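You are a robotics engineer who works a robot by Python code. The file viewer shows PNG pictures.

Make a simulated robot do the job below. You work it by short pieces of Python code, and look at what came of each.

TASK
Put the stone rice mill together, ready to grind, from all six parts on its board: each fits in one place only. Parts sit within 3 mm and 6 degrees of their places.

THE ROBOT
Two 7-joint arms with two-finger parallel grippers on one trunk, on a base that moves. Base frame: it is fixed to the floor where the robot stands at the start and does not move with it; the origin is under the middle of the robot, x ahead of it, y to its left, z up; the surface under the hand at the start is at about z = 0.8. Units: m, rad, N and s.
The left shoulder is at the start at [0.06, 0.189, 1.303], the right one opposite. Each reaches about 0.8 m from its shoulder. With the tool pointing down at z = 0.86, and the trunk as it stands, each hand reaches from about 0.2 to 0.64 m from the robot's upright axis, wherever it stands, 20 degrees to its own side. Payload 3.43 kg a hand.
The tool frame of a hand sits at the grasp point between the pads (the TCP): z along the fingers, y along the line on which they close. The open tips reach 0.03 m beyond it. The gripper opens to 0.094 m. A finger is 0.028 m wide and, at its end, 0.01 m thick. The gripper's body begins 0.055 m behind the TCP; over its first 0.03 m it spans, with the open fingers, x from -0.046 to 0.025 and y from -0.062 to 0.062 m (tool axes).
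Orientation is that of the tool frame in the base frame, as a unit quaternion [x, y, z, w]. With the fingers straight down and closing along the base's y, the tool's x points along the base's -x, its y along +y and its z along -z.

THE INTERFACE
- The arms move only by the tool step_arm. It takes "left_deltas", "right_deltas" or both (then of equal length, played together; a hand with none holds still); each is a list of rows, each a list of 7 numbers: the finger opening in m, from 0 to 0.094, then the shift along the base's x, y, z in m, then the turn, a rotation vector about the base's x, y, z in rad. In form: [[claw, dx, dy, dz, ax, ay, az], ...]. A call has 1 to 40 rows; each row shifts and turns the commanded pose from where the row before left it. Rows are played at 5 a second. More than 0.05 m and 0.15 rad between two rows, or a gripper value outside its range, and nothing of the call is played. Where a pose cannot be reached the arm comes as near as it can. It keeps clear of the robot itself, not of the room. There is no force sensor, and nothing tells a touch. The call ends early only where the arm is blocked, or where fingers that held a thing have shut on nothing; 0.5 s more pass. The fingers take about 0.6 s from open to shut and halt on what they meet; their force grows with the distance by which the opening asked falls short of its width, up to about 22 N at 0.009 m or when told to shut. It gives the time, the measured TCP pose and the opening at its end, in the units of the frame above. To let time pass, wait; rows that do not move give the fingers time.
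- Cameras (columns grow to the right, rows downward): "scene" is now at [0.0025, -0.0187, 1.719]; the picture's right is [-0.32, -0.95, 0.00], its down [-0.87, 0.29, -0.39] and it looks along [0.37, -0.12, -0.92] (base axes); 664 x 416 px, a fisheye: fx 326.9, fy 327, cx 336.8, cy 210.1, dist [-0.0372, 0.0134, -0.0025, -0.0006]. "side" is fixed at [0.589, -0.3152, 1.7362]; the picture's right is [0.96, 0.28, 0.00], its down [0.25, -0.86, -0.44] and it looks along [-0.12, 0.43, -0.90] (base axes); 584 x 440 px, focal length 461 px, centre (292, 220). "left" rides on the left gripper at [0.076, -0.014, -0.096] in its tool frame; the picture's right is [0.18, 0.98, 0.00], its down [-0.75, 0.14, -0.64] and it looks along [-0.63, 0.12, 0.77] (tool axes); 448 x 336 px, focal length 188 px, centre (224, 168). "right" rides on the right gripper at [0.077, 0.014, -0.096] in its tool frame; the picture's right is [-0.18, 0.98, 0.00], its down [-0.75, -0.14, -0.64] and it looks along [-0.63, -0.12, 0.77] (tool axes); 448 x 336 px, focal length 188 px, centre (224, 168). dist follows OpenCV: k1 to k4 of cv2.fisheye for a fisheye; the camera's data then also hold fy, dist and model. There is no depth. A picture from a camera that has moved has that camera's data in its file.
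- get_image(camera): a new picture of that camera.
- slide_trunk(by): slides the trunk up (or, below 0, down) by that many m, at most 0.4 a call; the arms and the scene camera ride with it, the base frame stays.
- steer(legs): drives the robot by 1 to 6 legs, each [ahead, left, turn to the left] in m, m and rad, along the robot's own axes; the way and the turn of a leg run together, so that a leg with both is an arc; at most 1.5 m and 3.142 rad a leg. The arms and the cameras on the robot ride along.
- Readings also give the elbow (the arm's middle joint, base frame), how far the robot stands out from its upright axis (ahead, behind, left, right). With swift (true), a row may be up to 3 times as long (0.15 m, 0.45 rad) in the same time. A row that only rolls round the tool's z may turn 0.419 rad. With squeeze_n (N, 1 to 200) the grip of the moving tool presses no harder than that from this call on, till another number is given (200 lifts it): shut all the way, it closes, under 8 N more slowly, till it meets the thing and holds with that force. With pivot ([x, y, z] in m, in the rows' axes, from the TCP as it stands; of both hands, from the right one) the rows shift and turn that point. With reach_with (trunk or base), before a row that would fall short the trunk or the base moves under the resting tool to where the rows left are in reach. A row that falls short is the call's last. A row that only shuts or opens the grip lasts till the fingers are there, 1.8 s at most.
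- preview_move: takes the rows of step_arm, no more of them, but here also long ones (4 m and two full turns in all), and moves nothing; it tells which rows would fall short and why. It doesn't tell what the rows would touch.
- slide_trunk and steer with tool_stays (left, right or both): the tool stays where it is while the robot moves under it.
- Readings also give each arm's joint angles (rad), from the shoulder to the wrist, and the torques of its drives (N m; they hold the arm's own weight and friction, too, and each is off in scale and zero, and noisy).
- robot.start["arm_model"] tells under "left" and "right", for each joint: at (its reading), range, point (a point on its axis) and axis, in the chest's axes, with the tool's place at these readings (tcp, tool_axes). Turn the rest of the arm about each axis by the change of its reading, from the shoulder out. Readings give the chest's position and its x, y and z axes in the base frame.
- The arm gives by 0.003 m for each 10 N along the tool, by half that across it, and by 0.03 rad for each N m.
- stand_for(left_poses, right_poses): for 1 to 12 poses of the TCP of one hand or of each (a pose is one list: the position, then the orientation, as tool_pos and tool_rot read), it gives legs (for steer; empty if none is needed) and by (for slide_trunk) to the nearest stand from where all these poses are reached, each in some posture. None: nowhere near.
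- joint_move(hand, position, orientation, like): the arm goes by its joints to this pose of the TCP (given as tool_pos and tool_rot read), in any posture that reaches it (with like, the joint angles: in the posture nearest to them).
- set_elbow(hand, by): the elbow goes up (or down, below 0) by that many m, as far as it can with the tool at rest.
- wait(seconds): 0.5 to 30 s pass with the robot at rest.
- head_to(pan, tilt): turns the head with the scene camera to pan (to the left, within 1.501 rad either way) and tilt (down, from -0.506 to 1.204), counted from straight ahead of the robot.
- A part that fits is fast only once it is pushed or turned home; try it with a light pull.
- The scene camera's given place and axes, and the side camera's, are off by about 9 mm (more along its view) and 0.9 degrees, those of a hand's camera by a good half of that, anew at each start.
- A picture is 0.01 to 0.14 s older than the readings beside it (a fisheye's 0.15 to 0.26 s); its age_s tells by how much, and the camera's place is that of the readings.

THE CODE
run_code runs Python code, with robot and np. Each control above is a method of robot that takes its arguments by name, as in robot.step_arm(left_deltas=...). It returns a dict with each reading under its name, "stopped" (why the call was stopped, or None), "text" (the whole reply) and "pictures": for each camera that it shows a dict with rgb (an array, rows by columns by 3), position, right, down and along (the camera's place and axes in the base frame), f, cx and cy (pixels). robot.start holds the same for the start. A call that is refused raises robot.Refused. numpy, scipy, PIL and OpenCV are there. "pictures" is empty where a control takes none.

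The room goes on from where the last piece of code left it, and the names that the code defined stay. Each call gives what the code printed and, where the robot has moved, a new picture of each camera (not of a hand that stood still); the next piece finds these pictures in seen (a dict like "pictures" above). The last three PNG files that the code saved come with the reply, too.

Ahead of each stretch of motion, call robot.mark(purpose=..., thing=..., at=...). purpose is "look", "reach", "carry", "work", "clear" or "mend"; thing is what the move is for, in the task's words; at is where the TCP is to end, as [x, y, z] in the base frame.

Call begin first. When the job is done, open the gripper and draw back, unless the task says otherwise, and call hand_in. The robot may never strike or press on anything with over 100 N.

Request:
begin()

```text
The code runs in /workdir/runs/start0.
time_s: 0.0
left_tool_pos: [0.4147, 0.2752, 1.0582]
left_tool_rot: [0.001, 1.0, 0.001, 0.001]
left_finger_gap: 0.094
left_joint angles: [0.237, 0.552, 0.386, 1.831, 0.0, 0.374, -0.237]
left_joint torques: [-1.98, -11.75, -7.48, -3.03, -0.16, 0.08, 0.15]
left_elbow: [0.2832, 0.2431, 1.5056]
right_tool_pos: [0.3498, -0.0266, 1.0814]
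right_tool_rot: [0.0, 1.0, 0.0, -0.001]
right_finger_gap: 0.094
right_joint angles: [-0.511, 0.433, 0.382, 1.984, -0.002, 0.342, 0.511]
right_joint torques: [-0.28, -8.63, -5.71, -2.65, -0.25, 0.01, 0.07]
right_elbow: [0.2404, -0.0882, 1.5291]
trunk travel left (down, up): [-0.875, 0.115]
robot x, y, heading: [-0.0001, 0.0019, 0.001]
stands out: [0.463, 0.23, 0.337, 0.277]
chest position: [0.0019, 0.0012, 1.3021]
chest axes: [[1.0, 0.0, -0.0016], [0.0, 1.0, -0.0008], [0.0016, 0.0008, 1.0]]
head pan, tilt: [-0.323, 1.171]
at 0 s; pictures: scene, right, left, side
```

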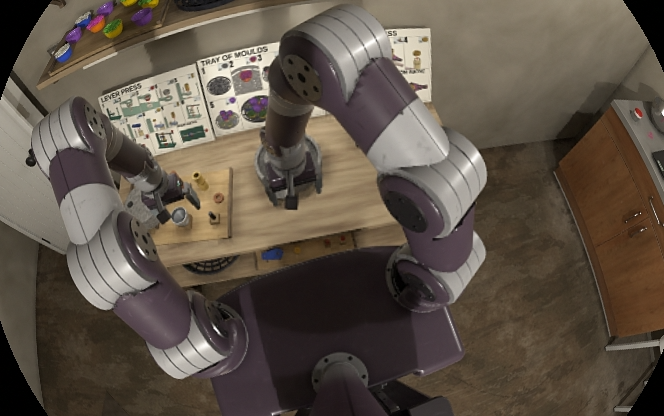

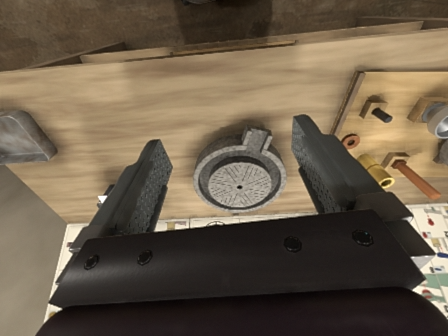

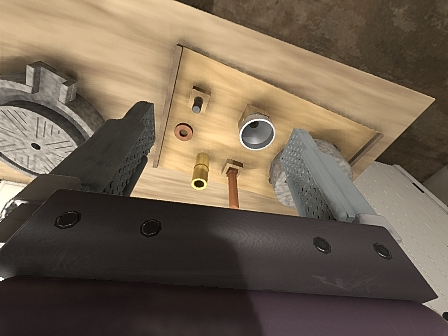

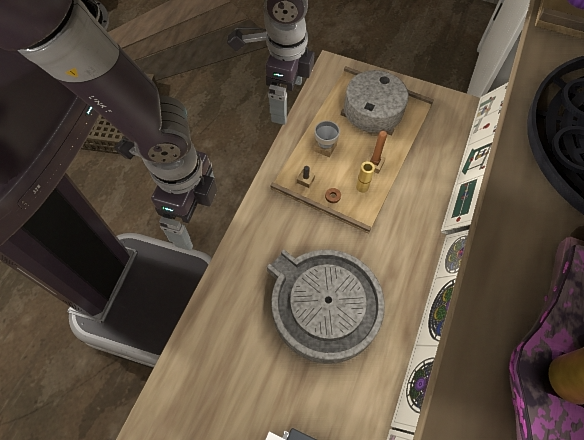

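```python
from PIL import Image
import cv2, os
print(robot.start.keys())
P=robot.start['pictures']
for k,v in P.items():
    print(k,{a:(b if a!='rgb' else b.shape) for a,b in v.items()})
def crop(p,box,s,name):
    im=Image.fromarray(p['rgb']).crop(box); im=im.resize((im.width*s,im.height*s),Image.BICUBIC); im.save(name)
crop(P['side'],(250,50,450,250),5,'a.png')
crop(P['left'],(140,30,400,230),4,'b.png')
crop(P['scene'],(80,20,440,260),3,'c.png')
print(robot.start['arm_model'])
```

```text
dict_keys(['stopped', 'text', 'time_s', 'left_tool_pos', 'left_tool_rot', 'left_finger_gap', 'left_joint angles', 'left_joint torques', 'left_elbow', 'right_tool_pos', 'right_tool_rot', 'right_finger_gap', 'right_joint angles', 'right_joint torques', 'right_elbow', 'trunk travel left (down, up)', 'robot x, y, heading', 'stands out', 'chest position', 'chest axes', 'head pan, tilt', 'pictures', 'arm_model'])
scene {'position': array([ 0.0025, -0.0187,  1.719 ]), 'right': array([-0.3178, -0.9481,  0.0012]), 'down': array([-0.874 ,  0.2925, -0.388 ]), 'along': array([ 0.3675, -0.1244, -0.9217]), 'f': 326.9, 'cx': 336.8, 'cy': 210.1, 'fy': 327.0, 'dist': array([-0.0372,  0.0134, -0.0025, -0.0006]), 'model': 'fisheye', 'age_s': 0.236, 'rgb': (416, 664, 3)}
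right {'position': array([ 0.2733, -0.0131,  1.1764]), 'right': array([ 1.836e-01,  9.830e-01, -8.000e-04]), 'down': array([ 0.7542, -0.1403,  0.6414]), 'along': array([ 0.6304, -0.1183, -0.7672]), 'f': 187.5, 'cx': 224.0, 'cy': 168.0, 'age_s': 0.036, 'rgb': (336, 448, 3)}
left {'position': array([0.3379, 0.2596, 1.1537]), 'right': array([-1.836e-01,  9.830e-01, -3.000e-04]), 'down': array([0.7551, 0.1413, 0.6403]), 'along': array([ 0.6294,  0.1173, -0.7682]), 'f': 187.5, 'cx': 224.0, 'cy': 168.0, 'age_s': 0.027, 'rgb': (336, 448, 3)}
side {'position': array([ 0.589 , -0.3152,  1.7362]), 'right': array([0.9598, 0.2808, 0.    ]), 'down': array([ 0.2516, -0.8599, -0.444 ]), 'along': array([-0.1247,  0.4262, -0.896 ]), 'f': 461.1, 'cx': 292.0, 'cy': 220.0, 'age_s': 0.095, 'rgb': (440, 584, 3)}
{'left': {'at': [0.23719, 0.55135, 0.38572, 1.83068, 0.00017, 0.37298, -0.23736], 'range': [[-2.25147, 2.25147], [-0.31416, 2.70526], [-0.45379, 1.65806], [0.03491, 2.56563], [-2.86234, 2.86234], [-2.00713, 0.95993], [-3.00197, 3.00197]], 'point': [[0.0581, 0.1879, -0.0994], [0.0579, 0.1878, 0.0006], [0.1385, 0.2073, 0.136], [0.2828, 0.2421, 0.2023], [0.345, 0.2572, 0.1345], [0.4105, 0.2731, -0.0366], [0.4107, 0.2731, -0.1066]], 'axis': [[-0.0016, -0.0008, 1.0], [-0.235, 0.972, 0.0004], [-0.235, 0.972, 0.0004], [-0.235, 0.972, 0.0004], [-0.3564, -0.0865, 0.9303], [-0.2352, 0.972, 0.0003], [-0.0023, -0.0009, 1.0]], 'slides': [False, False, False, False, False, False, False], 'tcp': [0.411, 0.2733, -0.2416], 'tool_axes': [[-1.0, 0.0, -0.0023], [0.0, 1.0, 0.0009], [0.0023, 0.0009, -1.0]]}, 'right': {'at': [-0.51121, 0.43302, 0.3824, 1.98392, -0.00087, 0.34156, 0.51191], 'range': [[-2.25147, 2.25147], [-0.31416, 2.70526], [-0.45379, 1.65806], [0.03491, 2.56563], [-2.86234, 2.86234], [-2.00713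, 0.95993], [-3.00197, 3.00197]], 'point': [[0.0581, -0.1898, -0.0997], [0.0579, -0.1898, 0.0003], [0.1158, -0.1574, 0.1446], [0.2372, -0.0893, 0.2284], [0.2911, -0.059, 0.1586], [0.3452, -0.0287, -0.0145], [0.3454, -0.0286, -0.0845]], 'axis': [[0.0016, 0.0008, -1.0], [-0.4892, 0.8722, -0.0001], [-0.4892, 0.8722, -0.0001], [-0.4892, 0.8722, -0.0001], [0.2942, 0.1649, -0.9414], [-0.4899, 0.8718, -0.0004], [0.0023, 0.0008, -1.0]], 'slides': [False, False, False, False, False, False, False], 'tcp': [0.3457, -0.0285, -0.2195], 'tool_axes': [[-1.0, 0.0, -0.0023], [-0.0001, 1.0, 0.0008], [0.0023, 0.0008, -1.0]]}}
at 0 s; pictures: a.png, b.png, c.png
```

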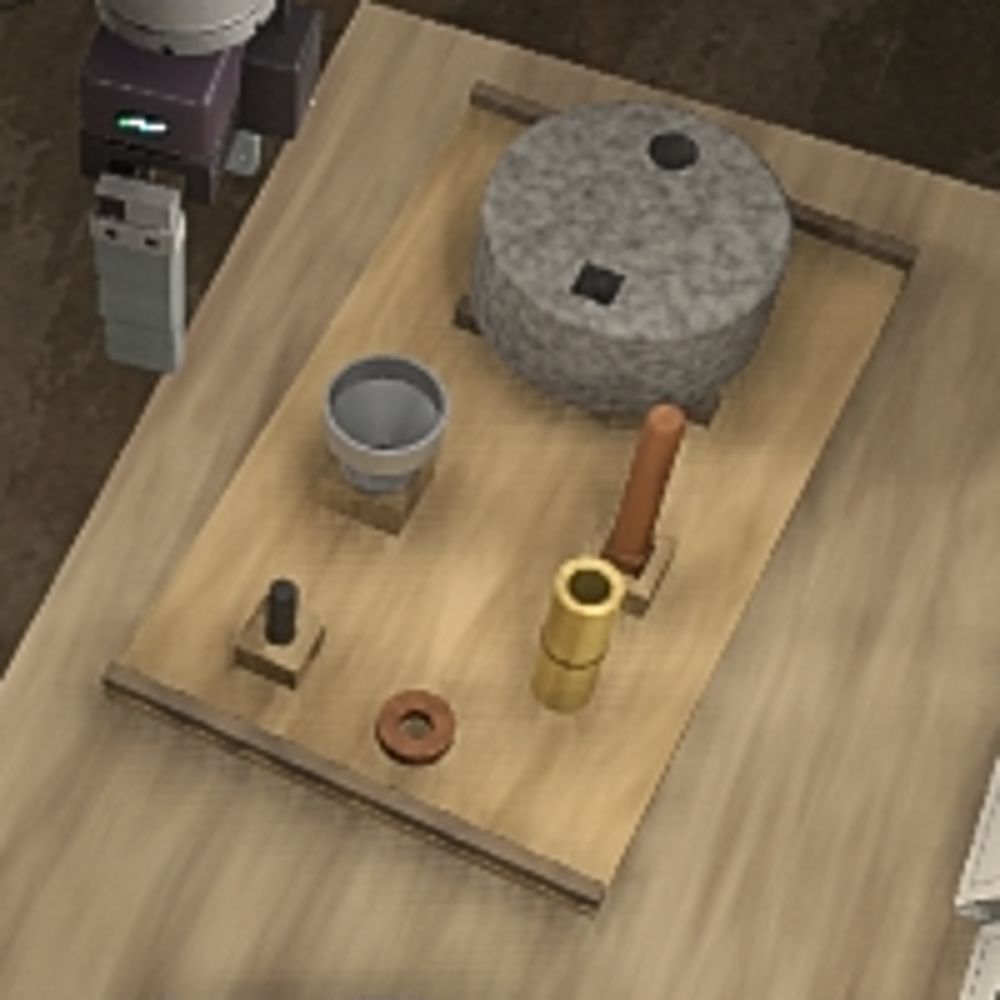

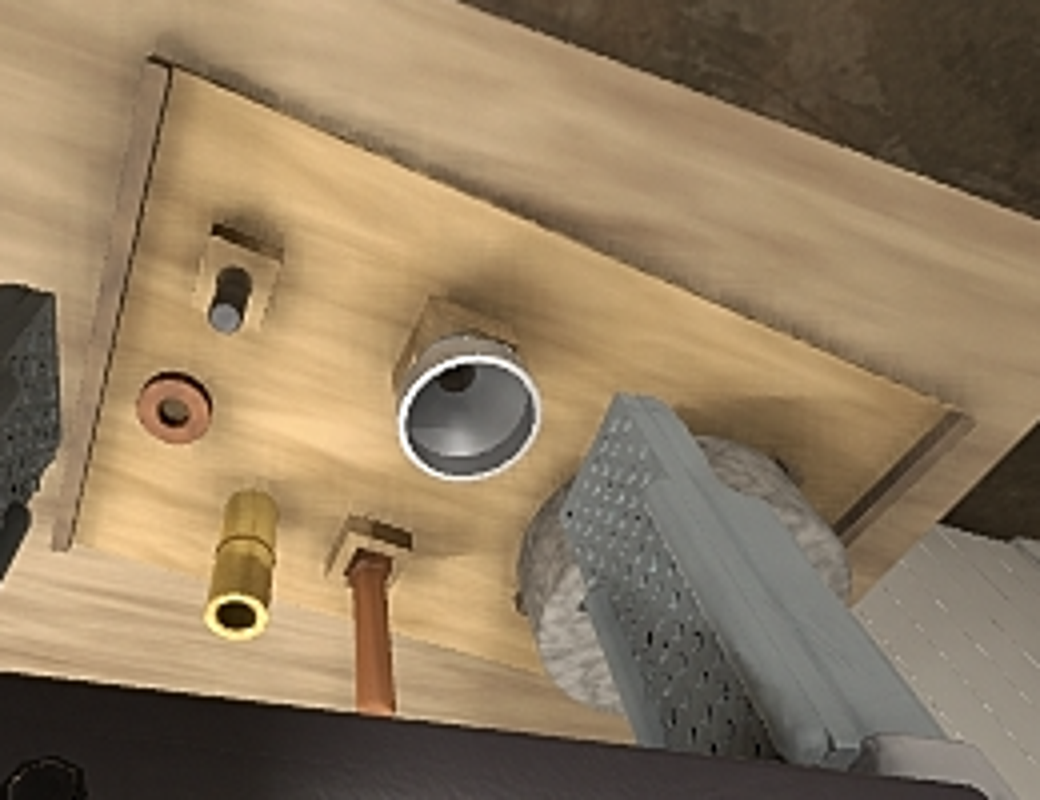

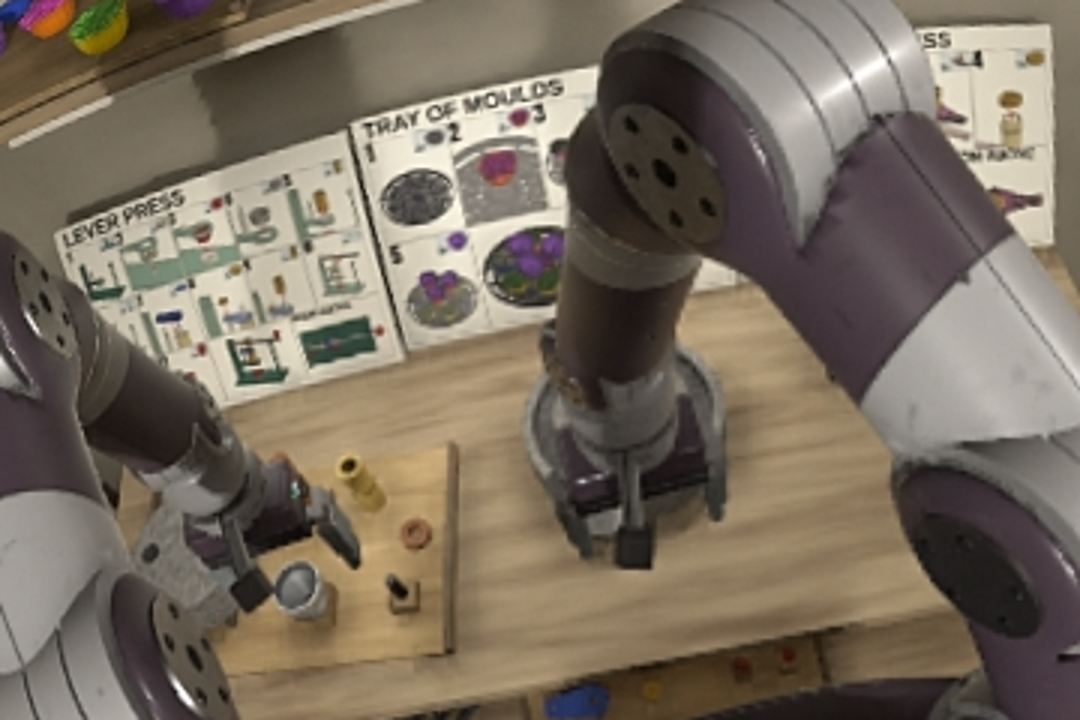

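```python
crop(P['side'],(250,230,410,380),6,'a.png')
crop(P['right'],(170,110,310,240),7,'b.png')
crop(P['scene'],(330,10,470,130),7,'c.png')
def ray(p,u,v):
    if p.get('model')=='fisheye':
        K=np.array([[p['f'],0,p['cx']],[0,p['fy'],p['cy']],[0,0,1.]])
        x,y=cv2.fisheye.undistortPoints(np.array([[[u,v]]],float),K,np.array(p['dist'],float))[0,0]
    else:
        x=(u-p['cx'])/p['f']; y=(v-p['cy'])/p['f']
    d=np.array(p['along'])+x*np.array(p['right'])+y*np.array(p['down'])
    return np.array(p['position']),d/np.linalg.norm(d)
def onz(p,u,v,z):
    o,d=ray(p,u,v); return o+d*(z-o[2])/d[2]
def tri(*obs):
    A=np.zeros((3,3));b=np.zeros(3);R=[]
    for p,u,v in obs:
        o,d=ray(p,u,v);M=np.eye(3)-np.outer(d,d);A+=M;b+=M@o;R.append((o,M))
    x=np.linalg.solve(A,b)
    return x.round(4),[round(float(np.linalg.norm(M@(x-o))),4) for o,M in R]
def proj(p,X):
    X=np.atleast_2d(X)-p['position']
    x=X@p['right'];y=X@p['down'];z=X@p['along']
    if p.get('model')=='fisheye':
        K=np.array([[p['f'],0,p['cx']],[0,p['fy'],p['cy']],[0,0,1.]])
        return cv2.fisheye.distortPoints(np.stack([x/z,y/z],1)[None],K,np.array(p['dist'],float))[0]
    return np.stack([p['cx']+p['f']*x/z,p['cy']+p['f']*y/z],1)
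S=lambda u,v:(P['side'],250+u/5,50+v/5)
L=lambda u,v:(P['left'],140+u/4,30+v/4)
C=lambda u,v:(P['scene'],80+u/3,20+v/3)
print('washer',tri(S(416,724),L(174,411),C(416,533)))
print('pin top',tri(S(283,589),L(226,317),C(391,580)))
print('bush top',tri(S(589,584),L(238,615),C(349,467)))
print('hopper top',tri(S(386,403),L(469,417),C(297,584)))
print('base hole',tri((P['side'],328.5,299.8),(P['right'],240,187),(P['left'],36,146)))
```

```text
washer (array([0.5335, 0.2109, 0.8117]), [0.0021, 0.0066, 0.0077])
pin top (array([0.4622, 0.2355, 0.8565]), [0.0027, 0.0047, 0.0063])
bush top (array([0.5923, 0.2553, 0.8901]), [0.0018, 0.0085, 0.0102])
hopper top (array([0.4824, 0.3383, 0.8716]), [0.0019, 0.0062, 0.008])
base hole (array([ 0.5859, -0.041 ,  0.8674]), [0.0066, 0.0076, 0.0015])
at 0 s; pictures: a.png, b.png, c.png
```

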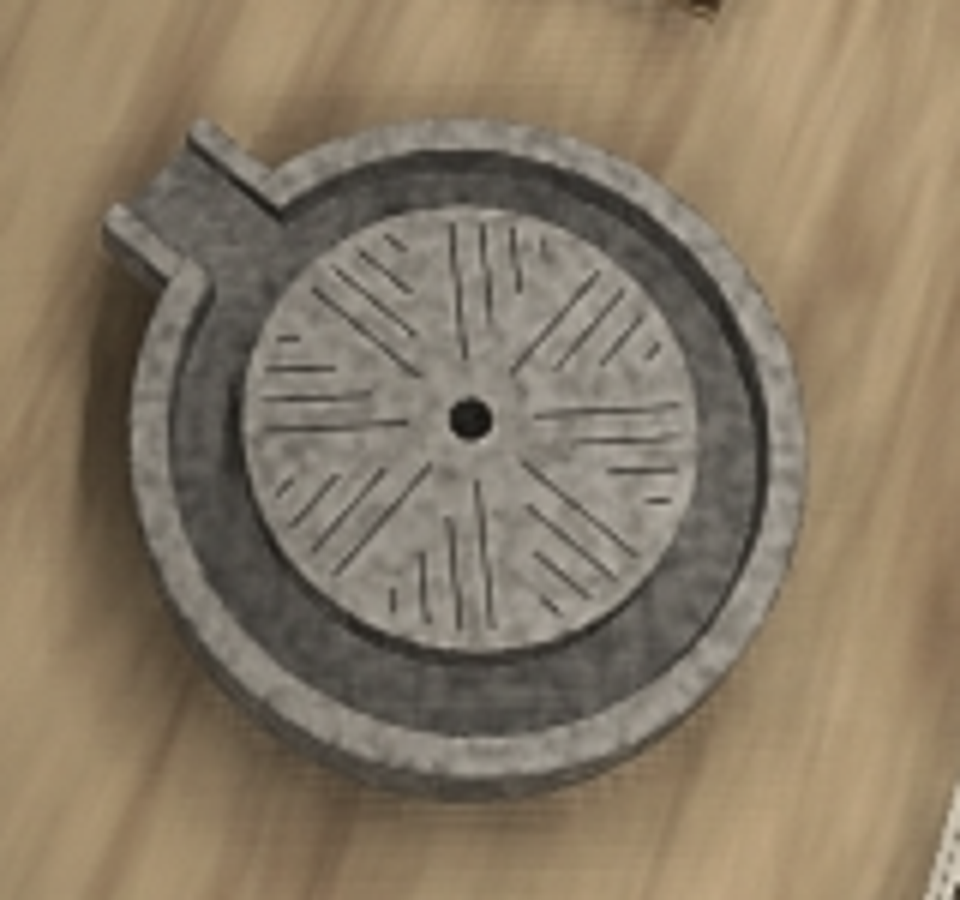

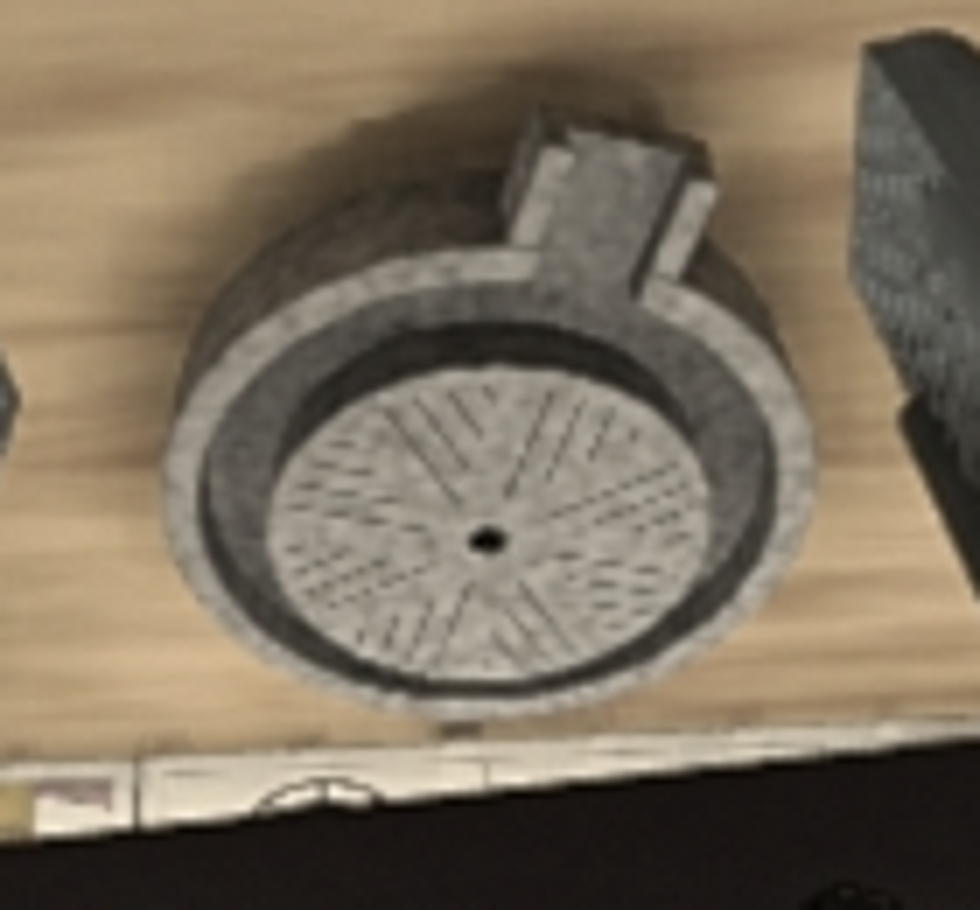

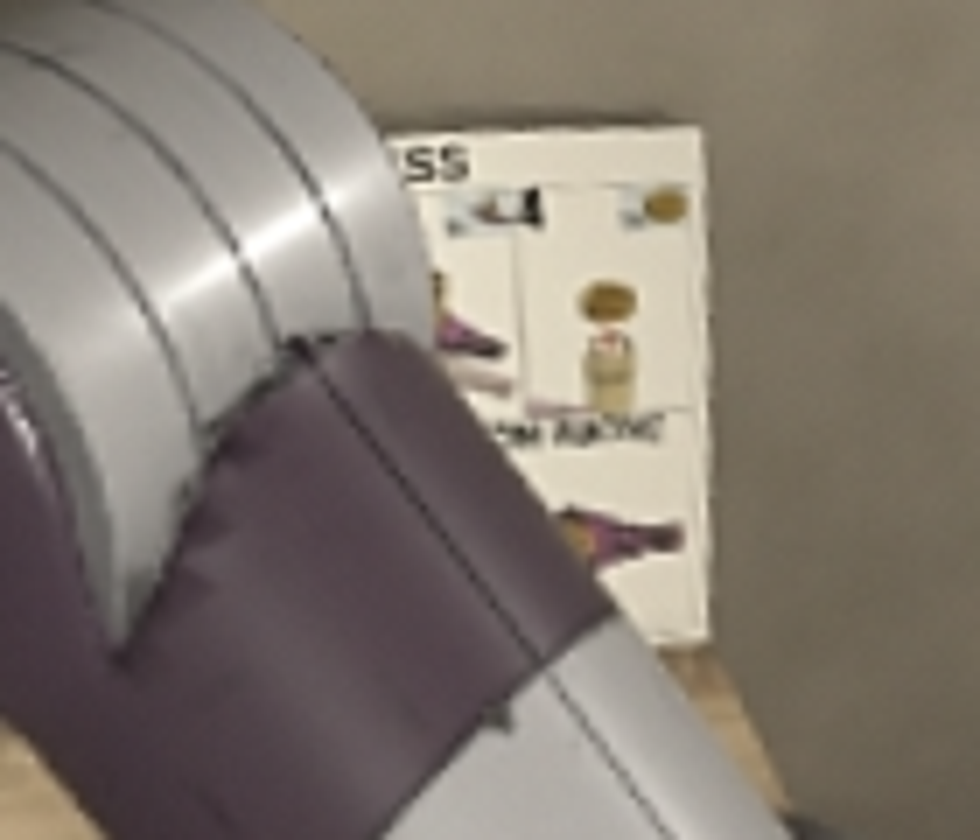

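```python
def avg(cam,n=6):
    ims=[]
    for i in range(n):
        r=robot.get_image(camera=cam); p=r['pictures'][cam]; ims.append(p['rgb'].astype(float))
    print(cam,'std',np.std(ims,0).mean())
    p=dict(p);p['rgb']=np.mean(ims,0).round().astype(np.uint8);p['r']={k:v for k,v in r.items() if k!='pictures'};return p
A0={c:avg(c,4) for c in ['side','left','right','scene']}
def gcrop(p,box,s,name,step=10,pts=None,gam=1.0):
    from PIL import ImageDraw
    a=p['rgb']
    if gam!=1: a=(255*(a/255.)**gam).astype(np.uint8)
    im=Image.fromarray(a).crop(box); im=im.resize((im.width*s,im.height*s),Image.BICUBIC)
    d=ImageDraw.Draw(im)
    for u in range(-(-box[0]//step)*step,box[2],step):
        d.line([((u-box[0])*s,0),((u-box[0])*s,6)],fill=(0,255,255)); d.text(((u-box[0])*s+2,6),str(u),fill=(0,255,255))
    for v in range(-(-box[1]//step)*step,box[3],step):
        d.line([(0,(v-box[1])*s),(6,(v-box[1])*s)],fill=(0,255,255)); d.text((8,(v-box[1])*s-4),str(v),fill=(0,255,255))
    if pts is not None:
        for u,v in pts:
            x=(u-box[0])*s;y=(v-box[1])*s; d.ellipse([x-1,y-1,x+1,y+1],fill=(255,0,0))
    im.save(name)
gcrop(A0['side'],(335,60,425,150),11,'a.png',gam=0.8)
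gcrop(A0['side'],(290,115,400,210),9,'b.png',gam=0.8)
gcrop(A0['left'],(165,75,290,215),7,'c.png',gam=0.8)
print(A0['left']['r']['text'])
for z in (0.87,0.88,0.89,0.9):
    a=onz(*S(482,215),z);b=onz(*S(790,225),z);print(z,(a+b)/2,np.linalg.norm(a-b),onz(*S(598,284),z),onz(*S(674,151),z))
print('table edge',onz(P['side'],323,51,0.8),onz(P['side'],118,438,0.8),onz(P['side'],476,96,0.8),onz(P['side'],385,438,0.8))
```

```text
side std 0.6090808498982979
left std 1.1224871173647997
right std 3.0682308800085423
scene std 0.597615020480533
taken
0.87 [0.57090281 0.4820865  0.87      ] 0.1490007702103306 [0.56155014 0.43825509 0.87      ] [0.58010937 0.53056764 0.87      ]
0.88 [0.57111173 0.47288208 0.88      ] 0.147280604310881 [0.56186704 0.42955669 0.88      ] [0.58021201 0.52080352 0.88      ]
0.89 [0.57132066 0.46367767 0.89      ] 0.1455604384114314 [0.56218394 0.42085829 0.89      ] [0.58031465 0.51103941 0.89      ]
0.9 [0.57152959 0.45447325 0.9       ] 0.14384027251198164 [0.56250084 0.4121599  0.9       ] [0.58041729 0.50127529 0.9       ]
table edge [0.39443938 0.65544299 0.8       ] [ 0.27752749 -0.38826298  0.8       ] [0.81882307 0.61244041 0.8       ] [ 0.74801013 -0.25061813  0.8       ]
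at 0 s; pictures: a.png, b.png, c.png
```

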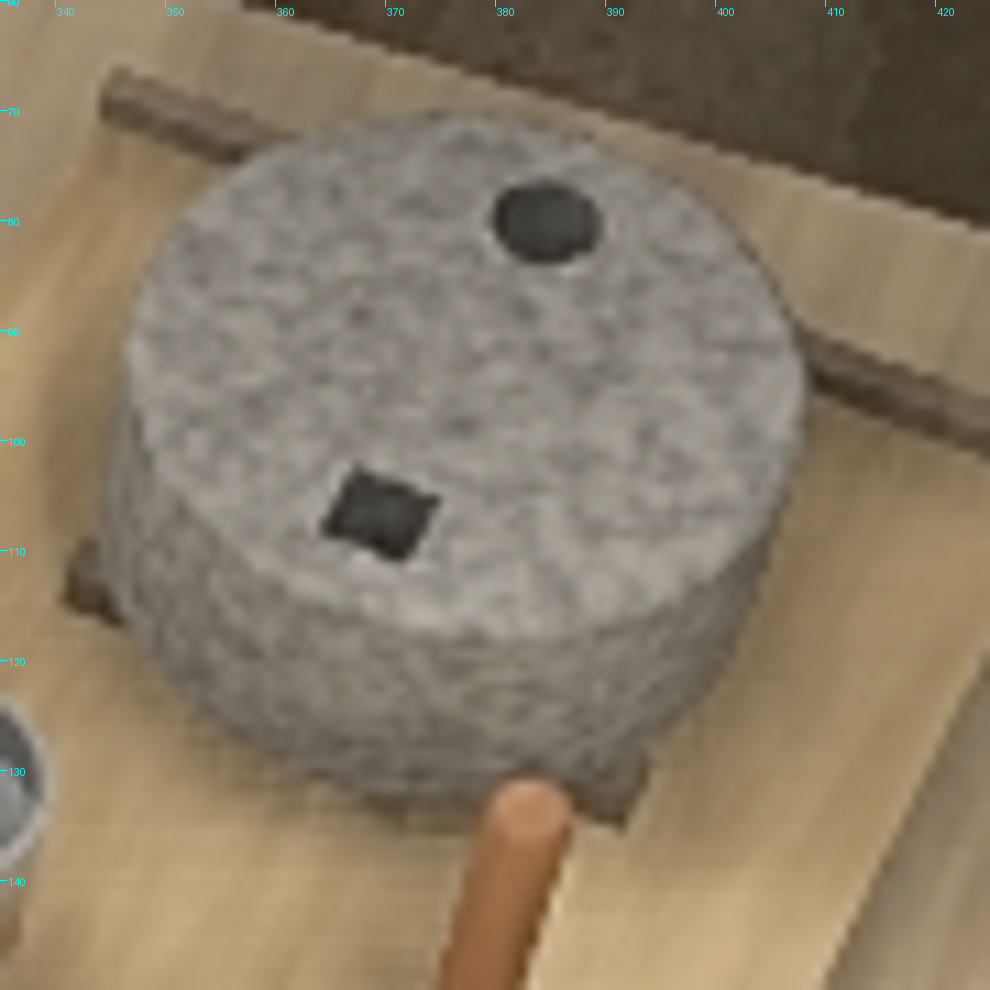

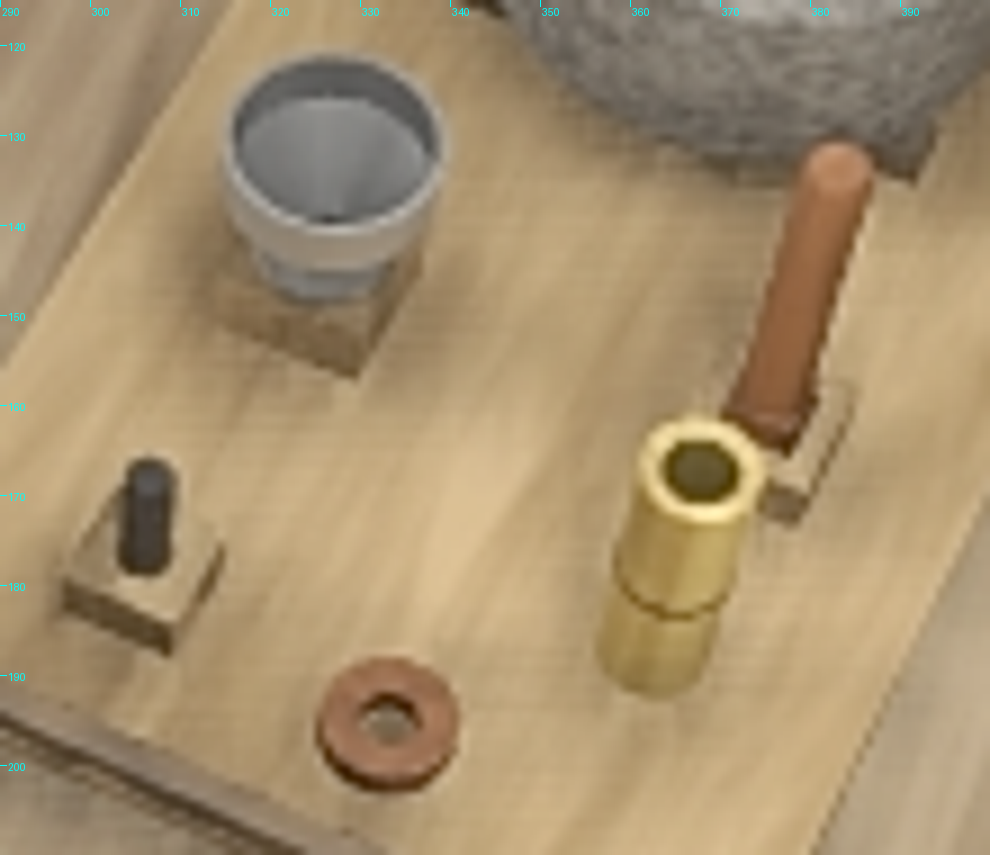

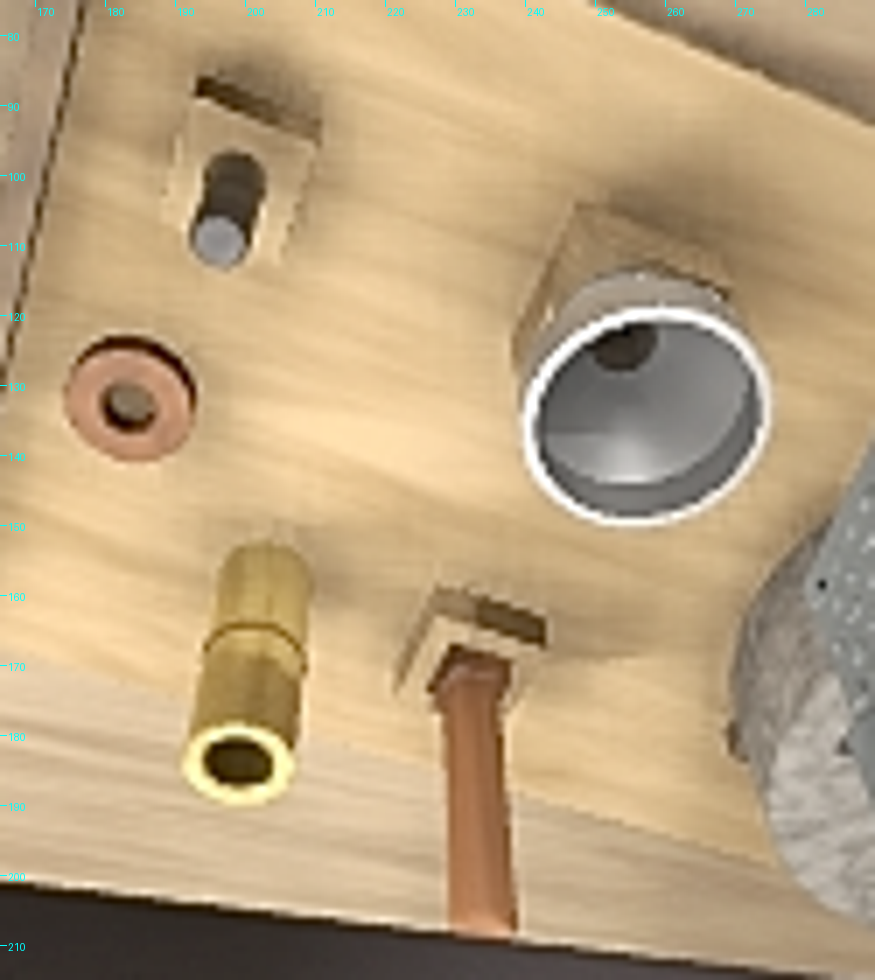

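```python
from scipy.spatial.transform import Rotation as Ro
from scipy.optimize import least_squares
def corr(p,c):
    R=np.stack([p['right'],p['down'],p['along']],1); U,_,V=np.linalg.svd(R); R=U@V
    q=dict(p); q['position']=np.array(p['position'])+R@c[:3]; R2=R@Ro.from_rotvec(c[3:6]).as_matrix()
    q['right'],q['down'],q['along']=R2.T; return q
s9=lambda u,v:('side',290+u/9,115+v/9); s5=lambda u,v:('side',250+u/5,50+v/5); s6=lambda u,v:('side',250+u/6,230+v/6)
l7=lambda u,v:('left',165+u/7,75+v/7); l4=lambda u,v:('left',140+u/4,30+v/4); c3=lambda u,v:('scene',80+u/3,20+v/3); r7=lambda u,v:('right',170+u/7,110+v/7)
gcrop(A0['right'],(330,60,448,210),7,'a.png',gam=0.8)
gcrop(A0['left'],(0,50,120,180),8,'b.png',gam=0.8)
gcrop(A0['scene'],(115,155,245,255),8,'c.png',gam=0.8)
```

```text
at 0 s; pictures: a.png, b.png, c.png
```

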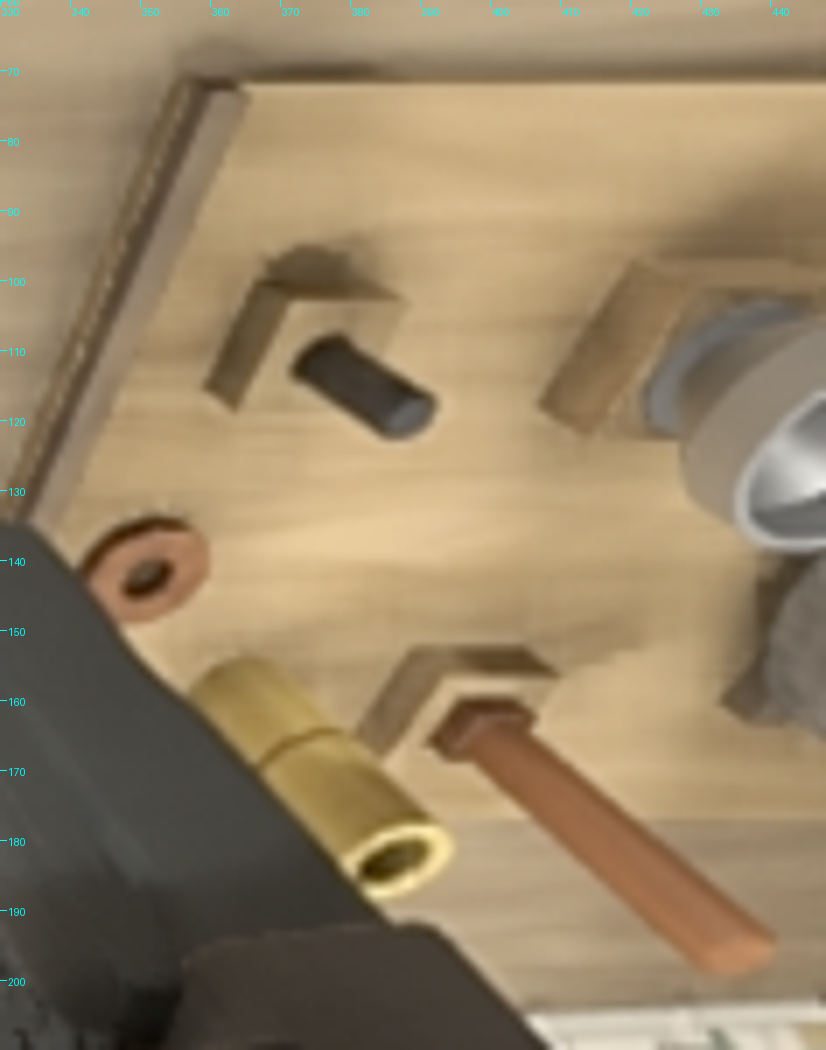

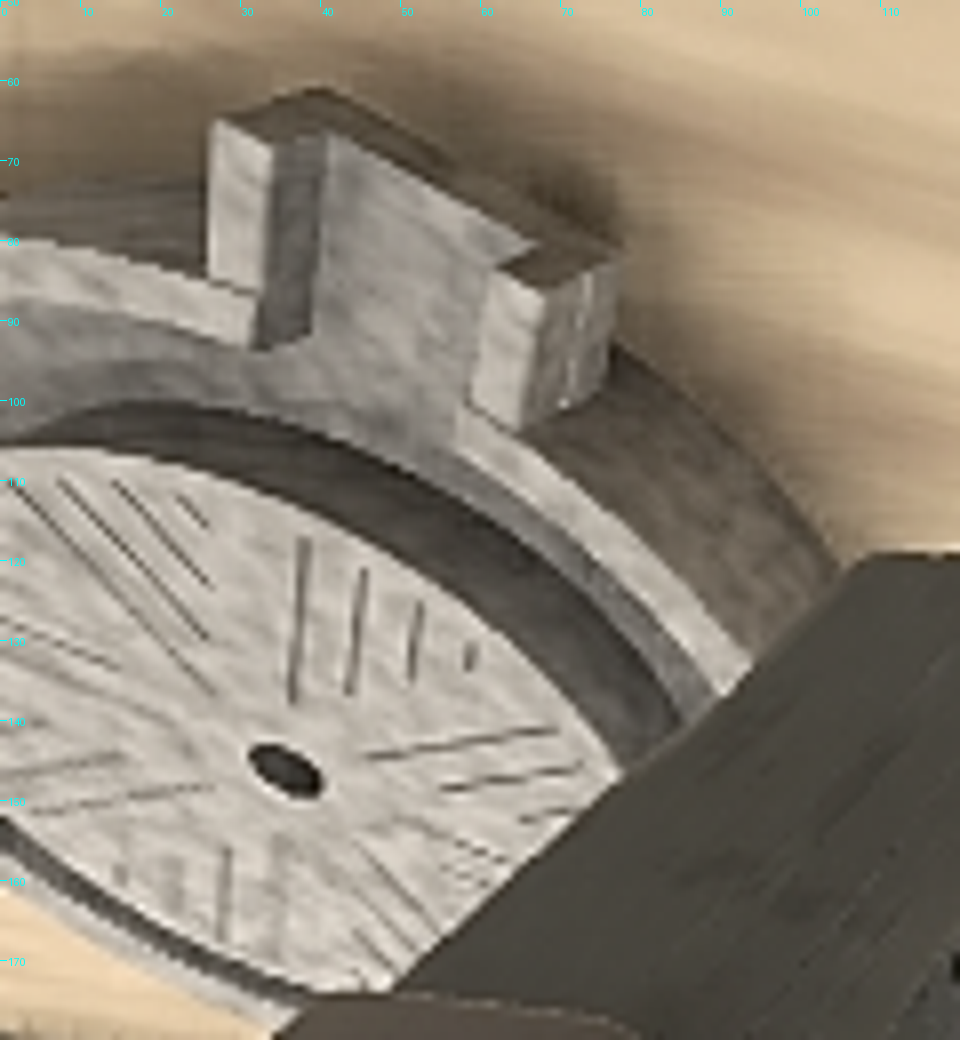

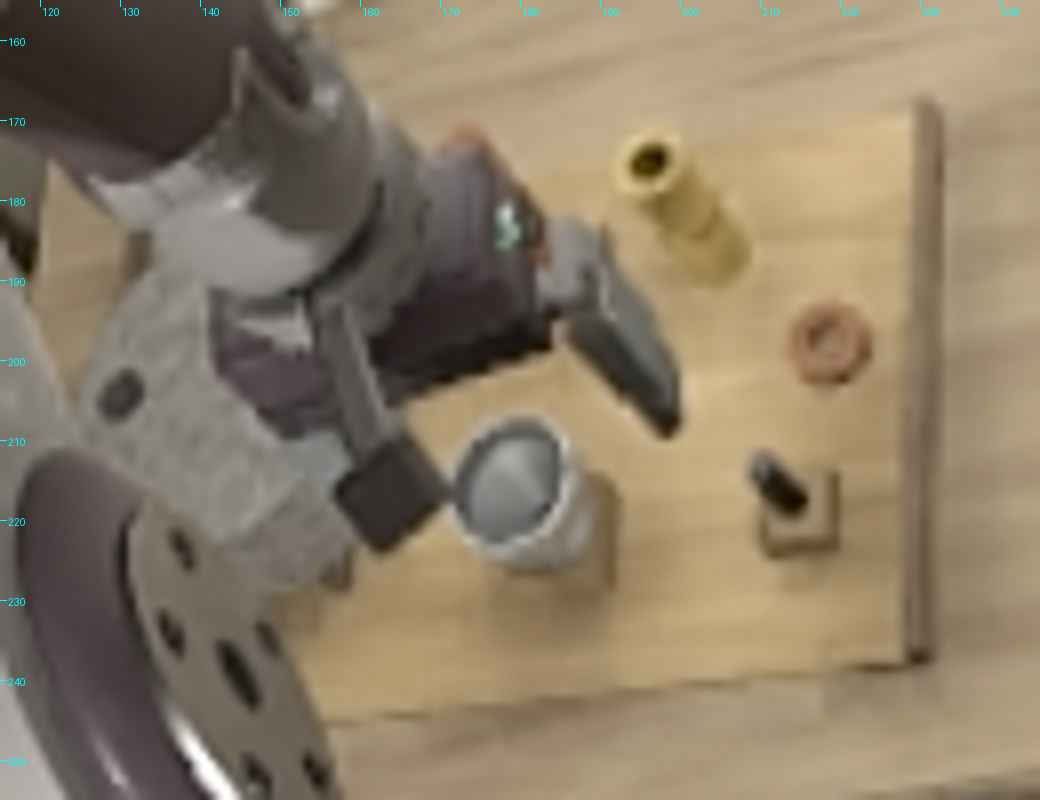

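```python
rr=lambda u,v:('right',330+u/7,60+v/7); l8=lambda u,v:('left',u/8,50+v/8); c8=lambda u,v:('scene',115+u/8,155+v/8); s11=lambda u,v:('side',335+u/11,60+v/11)
OB={
'washer':[s9(389,719),l7(129,407),rr(148,576),c8(827,341)],
'pintop':[s9(151,478),l7(219,241),rr(408,415),c8(766,467)],
'sleevetop':[s9(701,470),l7(239,764),rr(394,860),c8(650,161)],
'hopper':[s9(336,141),l7(646,416),c8(510,483)],
'handletop':[s9(838,168),rr(738,955),c8(466,143)],
'hole':[s6(471,419),r7(488,540),l8(285,771)],
'feed':[s11(547,222),c8(122,395)],
'sp1':[s6(105,222),l8(212,119),r7(546,147)],
'sp2':[s6(203,119),l8(541,291),r7(716,186)],
'sp3':[s6(277,207),l8(457,446),r7(640,297)],
'rail1':[s11(104,89),l4(974,423)],
'rail2':[s5(114,662),l4(169,69),rr(246,92),c8(903,648)],
'rail3':[s5(607,889),l4(69,550),c8(912,97)],
}
cams=['side','left','right','scene']; names=list(OB)
X0=np.array([tri(*[(A0[c],u,v) for c,u,v in OB[n]])[0] for n in names])
sig={'side':(.006,.009),'scene':(.006,.009),'left':(.003,.005),'right':(.003,.005)}
def res(x):
    cc={c:corr(A0[c],x[6*i:6*i+6]) for i,c in enumerate(cams)}; X=x[24:].reshape(-1,3); r=[]
    for n,Xn in zip(names,X):
        for c,u,v in OB[n]: r+=list((proj(cc[c],Xn)[0]-[u,v])/0.4)
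    for i,c in enumerate(cams): r+=list(x[6*i:6*i+3]/sig[c][0])+list(x[6*i+3:6*i+6]/sig[c][1])
    return np.array(r)
so=least_squares(res,np.r_[np.zeros(24),X0.ravel()],loss='soft_l1',x_scale=0.001)
np.set_printoptions(precision=4,suppress=True,linewidth=150)
print(so.cost,so.x[:24].reshape(4,6)); X=dict(zip(names,so.x[24:].reshape(-1,3)))
for n in names: print(n,X[n])
CC={c:so.x[6*i:6*i+6].copy() for i,c in enumerate(cams)}
B0={c:corr(A0[c],CC[c]) for c in cams}
z=X['feed'][2]
a=onz(B0['side'],*s11(126,355)[1:],z);b=onz(B0['side'],*s11(808,385)[1:],z);print('stone',(a+b)/2,np.linalg.norm(a-b),onz(B0['side'],*s11(381,514)[1:],z))
print('shelf',[onz(B0['side'],u,v,zz) for zz in (1.1,1.2) for u,v in [(530,0),(415,438)]],[onz(B0['scene'],u,v,zz) for zz in (1.1,1.2) for u,v in [(38,86),(280,0)]])
print('base',[onz(B0['side'],212,260,zz) for zz in (0.2,0.3)])
def rowsto(h,pos,quat,g=0.05):
    r=robot.start; d=np.array(pos)-r[h+'_tool_pos']; a=(Ro.from_quat(quat)*Ro.from_quat(r[h+'_tool_rot']).inv()).as_rotvec(); return [[g,*d,*a]]
for pos in ([0.465,0.235,0.86],[0.535,0.21,0.845],[0.586,-0.04,0.90],[0.586,-0.04,1.12]):
    print(pos,robot.preview_move(left_deltas=rowsto('left',pos,[0,1,0,0]))['text'])
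```

```text
13.119848770184674 [[-0.0001 -0.0003  0.0094  0.0102  0.0026 -0.0117]
 [-0.0009  0.0016  0.0046 -0.0005 -0.0015 -0.0004]
 [-0.0015 -0.0016 -0.0033  0.0024 -0.0009  0.0004]
 [-0.0026 -0.0017 -0.0093  0.0094 -0.0085 -0.0055]]
washer [0.5324 0.2151 0.8315]
pintop [0.4623 0.2384 0.8746]
sleevetop [0.5904 0.2587 0.9057]
hopper [0.4804 0.3389 0.8889]
handletop [0.6025 0.3248 0.9424]
hole [ 0.5842 -0.0362  0.8714]
feed [0.5749 0.5177 0.8992]
sp1 [ 0.4492 -0.0018  0.8583]
sp2 [0.47   0.044  0.8572]
sp3 [0.5032 0.0199 0.8599]
rail1 [0.4649 0.59   0.8376]
rail2 [0.3925 0.2067 0.83  ]
rail3 [0.6324 0.1612 0.8292]
stone [0.5669 0.4712 0.8992] 0.1452448656888676 [0.5579 0.4272 0.8992]
shelf [array([0.8162, 0.6167, 1.1   ]), array([ 0.7323, -0.2483,  1.1   ]), array([0.7798, 0.469 , 1.2   ]), array([ 0.7092, -0.2583,  1.2   ])] [array([1.309 , 1.0482, 1.1   ]), array([ 1.1518, -0.1611,  1.1   ]), array([1.1009, 0.8789, 1.2   ]), array([ 0.9686, -0.1379,  1.2   ])]
base [array([0.148 , 0.1997, 0.2   ]), array([0.1768, 0.1662, 0.3   ])]
[0.465, 0.235, 0.86] every row is in reach
[0.535, 0.21, 0.845] every row is in reach
[0.586, -0.04, 0.9] left hand would fall short: row 1 (row 1: joint 6 at its end (1 is at the shoulder); short by 0.022 m and 0.0 rad; no clear posture reaches the last pose from here; it does with the base 0.071 m ahead and -0.071 to the left; it does with the tool turned by [-0.367, -0.367, 0.0] rad about the base axes; with reach_with the robot looks for a place from which the rows are in reach)
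[0.586, -0.04, 1.12] left hand would fall short: row 1 (row 1: joint 6 at its end (1 is at the shoulder); short by 0.055 m and 0.0 rad; no clear posture reaches the last pose from here; it does with the base 0.1 m ahead and 0.0 to the left; it does with the tool turned by [0.0, -0.262, 0.0] rad about the base axes; with reach_with the robot looks for a place from which the rows are in reach)
at 0 s; pictures: scene, side
```

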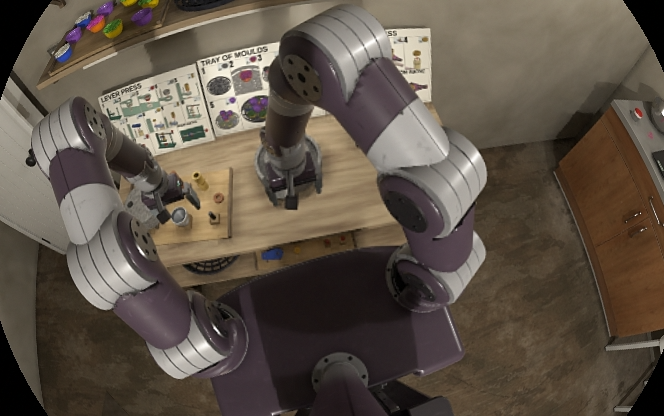

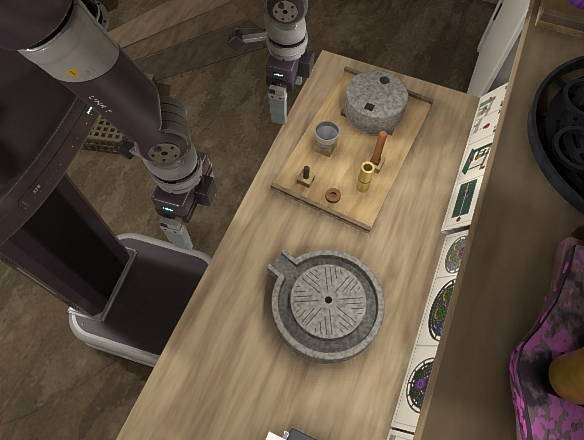

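```python
def T(r,h): return np.array(r[h+'_tool_pos']),Ro.from_quat(r[h+'_tool_rot']).as_matrix()
def fingerpts(r,h):
    t,R=T(r,h); g=r[h+'_finger_gap']/2
    return np.array([t+R@[x,s*g,z] for s in(-1,1) for x in(-.014,.014) for z in np.arange(-.04,.0301,.01)])
for h,n in(('left','a.png'),('right','b.png')):
    gcrop(A0[h],(60,80,400,250),4,n,step=20,pts=proj(A0[h],fingerpts(robot.start,h)),gam=0.7)
gcrop(A0['side'],(130,130,230,260),8,'c.png',pts=proj(B0['side'],fingerpts(robot.start,'right')),gam=0.7)
def Q(yaw,tilt=(0,0,0)): return (Ro.from_rotvec(tilt)*Ro.from_rotvec([0,0,yaw])*Ro.from_quat([0,1,0,0])).as_quat()
AM=robot.start['arm_model']
def fk(h,q):
    m=AM[h]; R=np.eye(3); t=np.zeros(3); pts=[]
    for i in range(7):
        p=np.array(m['point'][i]); pts.append(R@p+t); Ri=Ro.from_rotvec(np.array(m['axis'][i])*(q[i]-m['at'][i])).as_matrix()
        t=t+R@(p-Ri@p); R=R@Ri
    return R@m['tcp']+t,R@np.array(m['tool_axes']).T,np.array(pts)
def maxr(dz):
    from scipy.optimize import minimize
    m=AM['left']; rg=np.array(m['range'])
    f=lambda x:fk('left',[0,x[0],x[1],x[2],0,x[3],0])
    s=minimize(lambda x:-f(x)[0][0],[1,.3,1.2,.6],bounds=[(rg[i][0]+.03,rg[i][1]-.03) for i in(1,2,3,5)],constraints=[{'type':'eq','fun':lambda x:[f(x)[0][2]-dz,f(x)[1][0,2]]}])
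    return round(-s.fun-0.058,3),s.x
for dz in(-.6,-.55,-.5,-.45,-.4,-.35,-.3,-.25,-.2,-.15): print(dz,maxr(dz))
```

```text
-0.6 (np.float64(0.443), array([ 2.3013, -0.2156,  0.3428,  0.7145]))
-0.55 (np.float64(0.483), array([ 2.1935, -0.2158,  0.3431,  0.8222]))
-0.5 (np.float64(0.515), array([ 2.0936, -0.2157,  0.3425,  0.9226]))
-0.45 (np.float64(0.539), array([ 1.9275, -0.2155,  0.5011,  0.9299]))
-0.4 (np.float64(0.553), array([ 1.7657, -0.2155,  0.6629,  0.9299]))
-0.35 (np.float64(0.559), array([ 1.6089, -0.2155,  0.8197,  0.9299]))
-0.3 (np.float64(0.556), array([ 1.453 , -0.2155,  0.9756,  0.9299]))
-0.25 (np.float64(0.546), array([ 1.2941, -0.2155,  1.1345,  0.9299]))
-0.2 (np.float64(0.527), array([ 1.1275, -0.2153,  1.3009,  0.9299]))
-0.15 (np.float64(0.498), array([ 0.9461, -0.215 ,  1.4819,  0.9299]))
at 0 s; pictures: a.png, b.png, c.png
```

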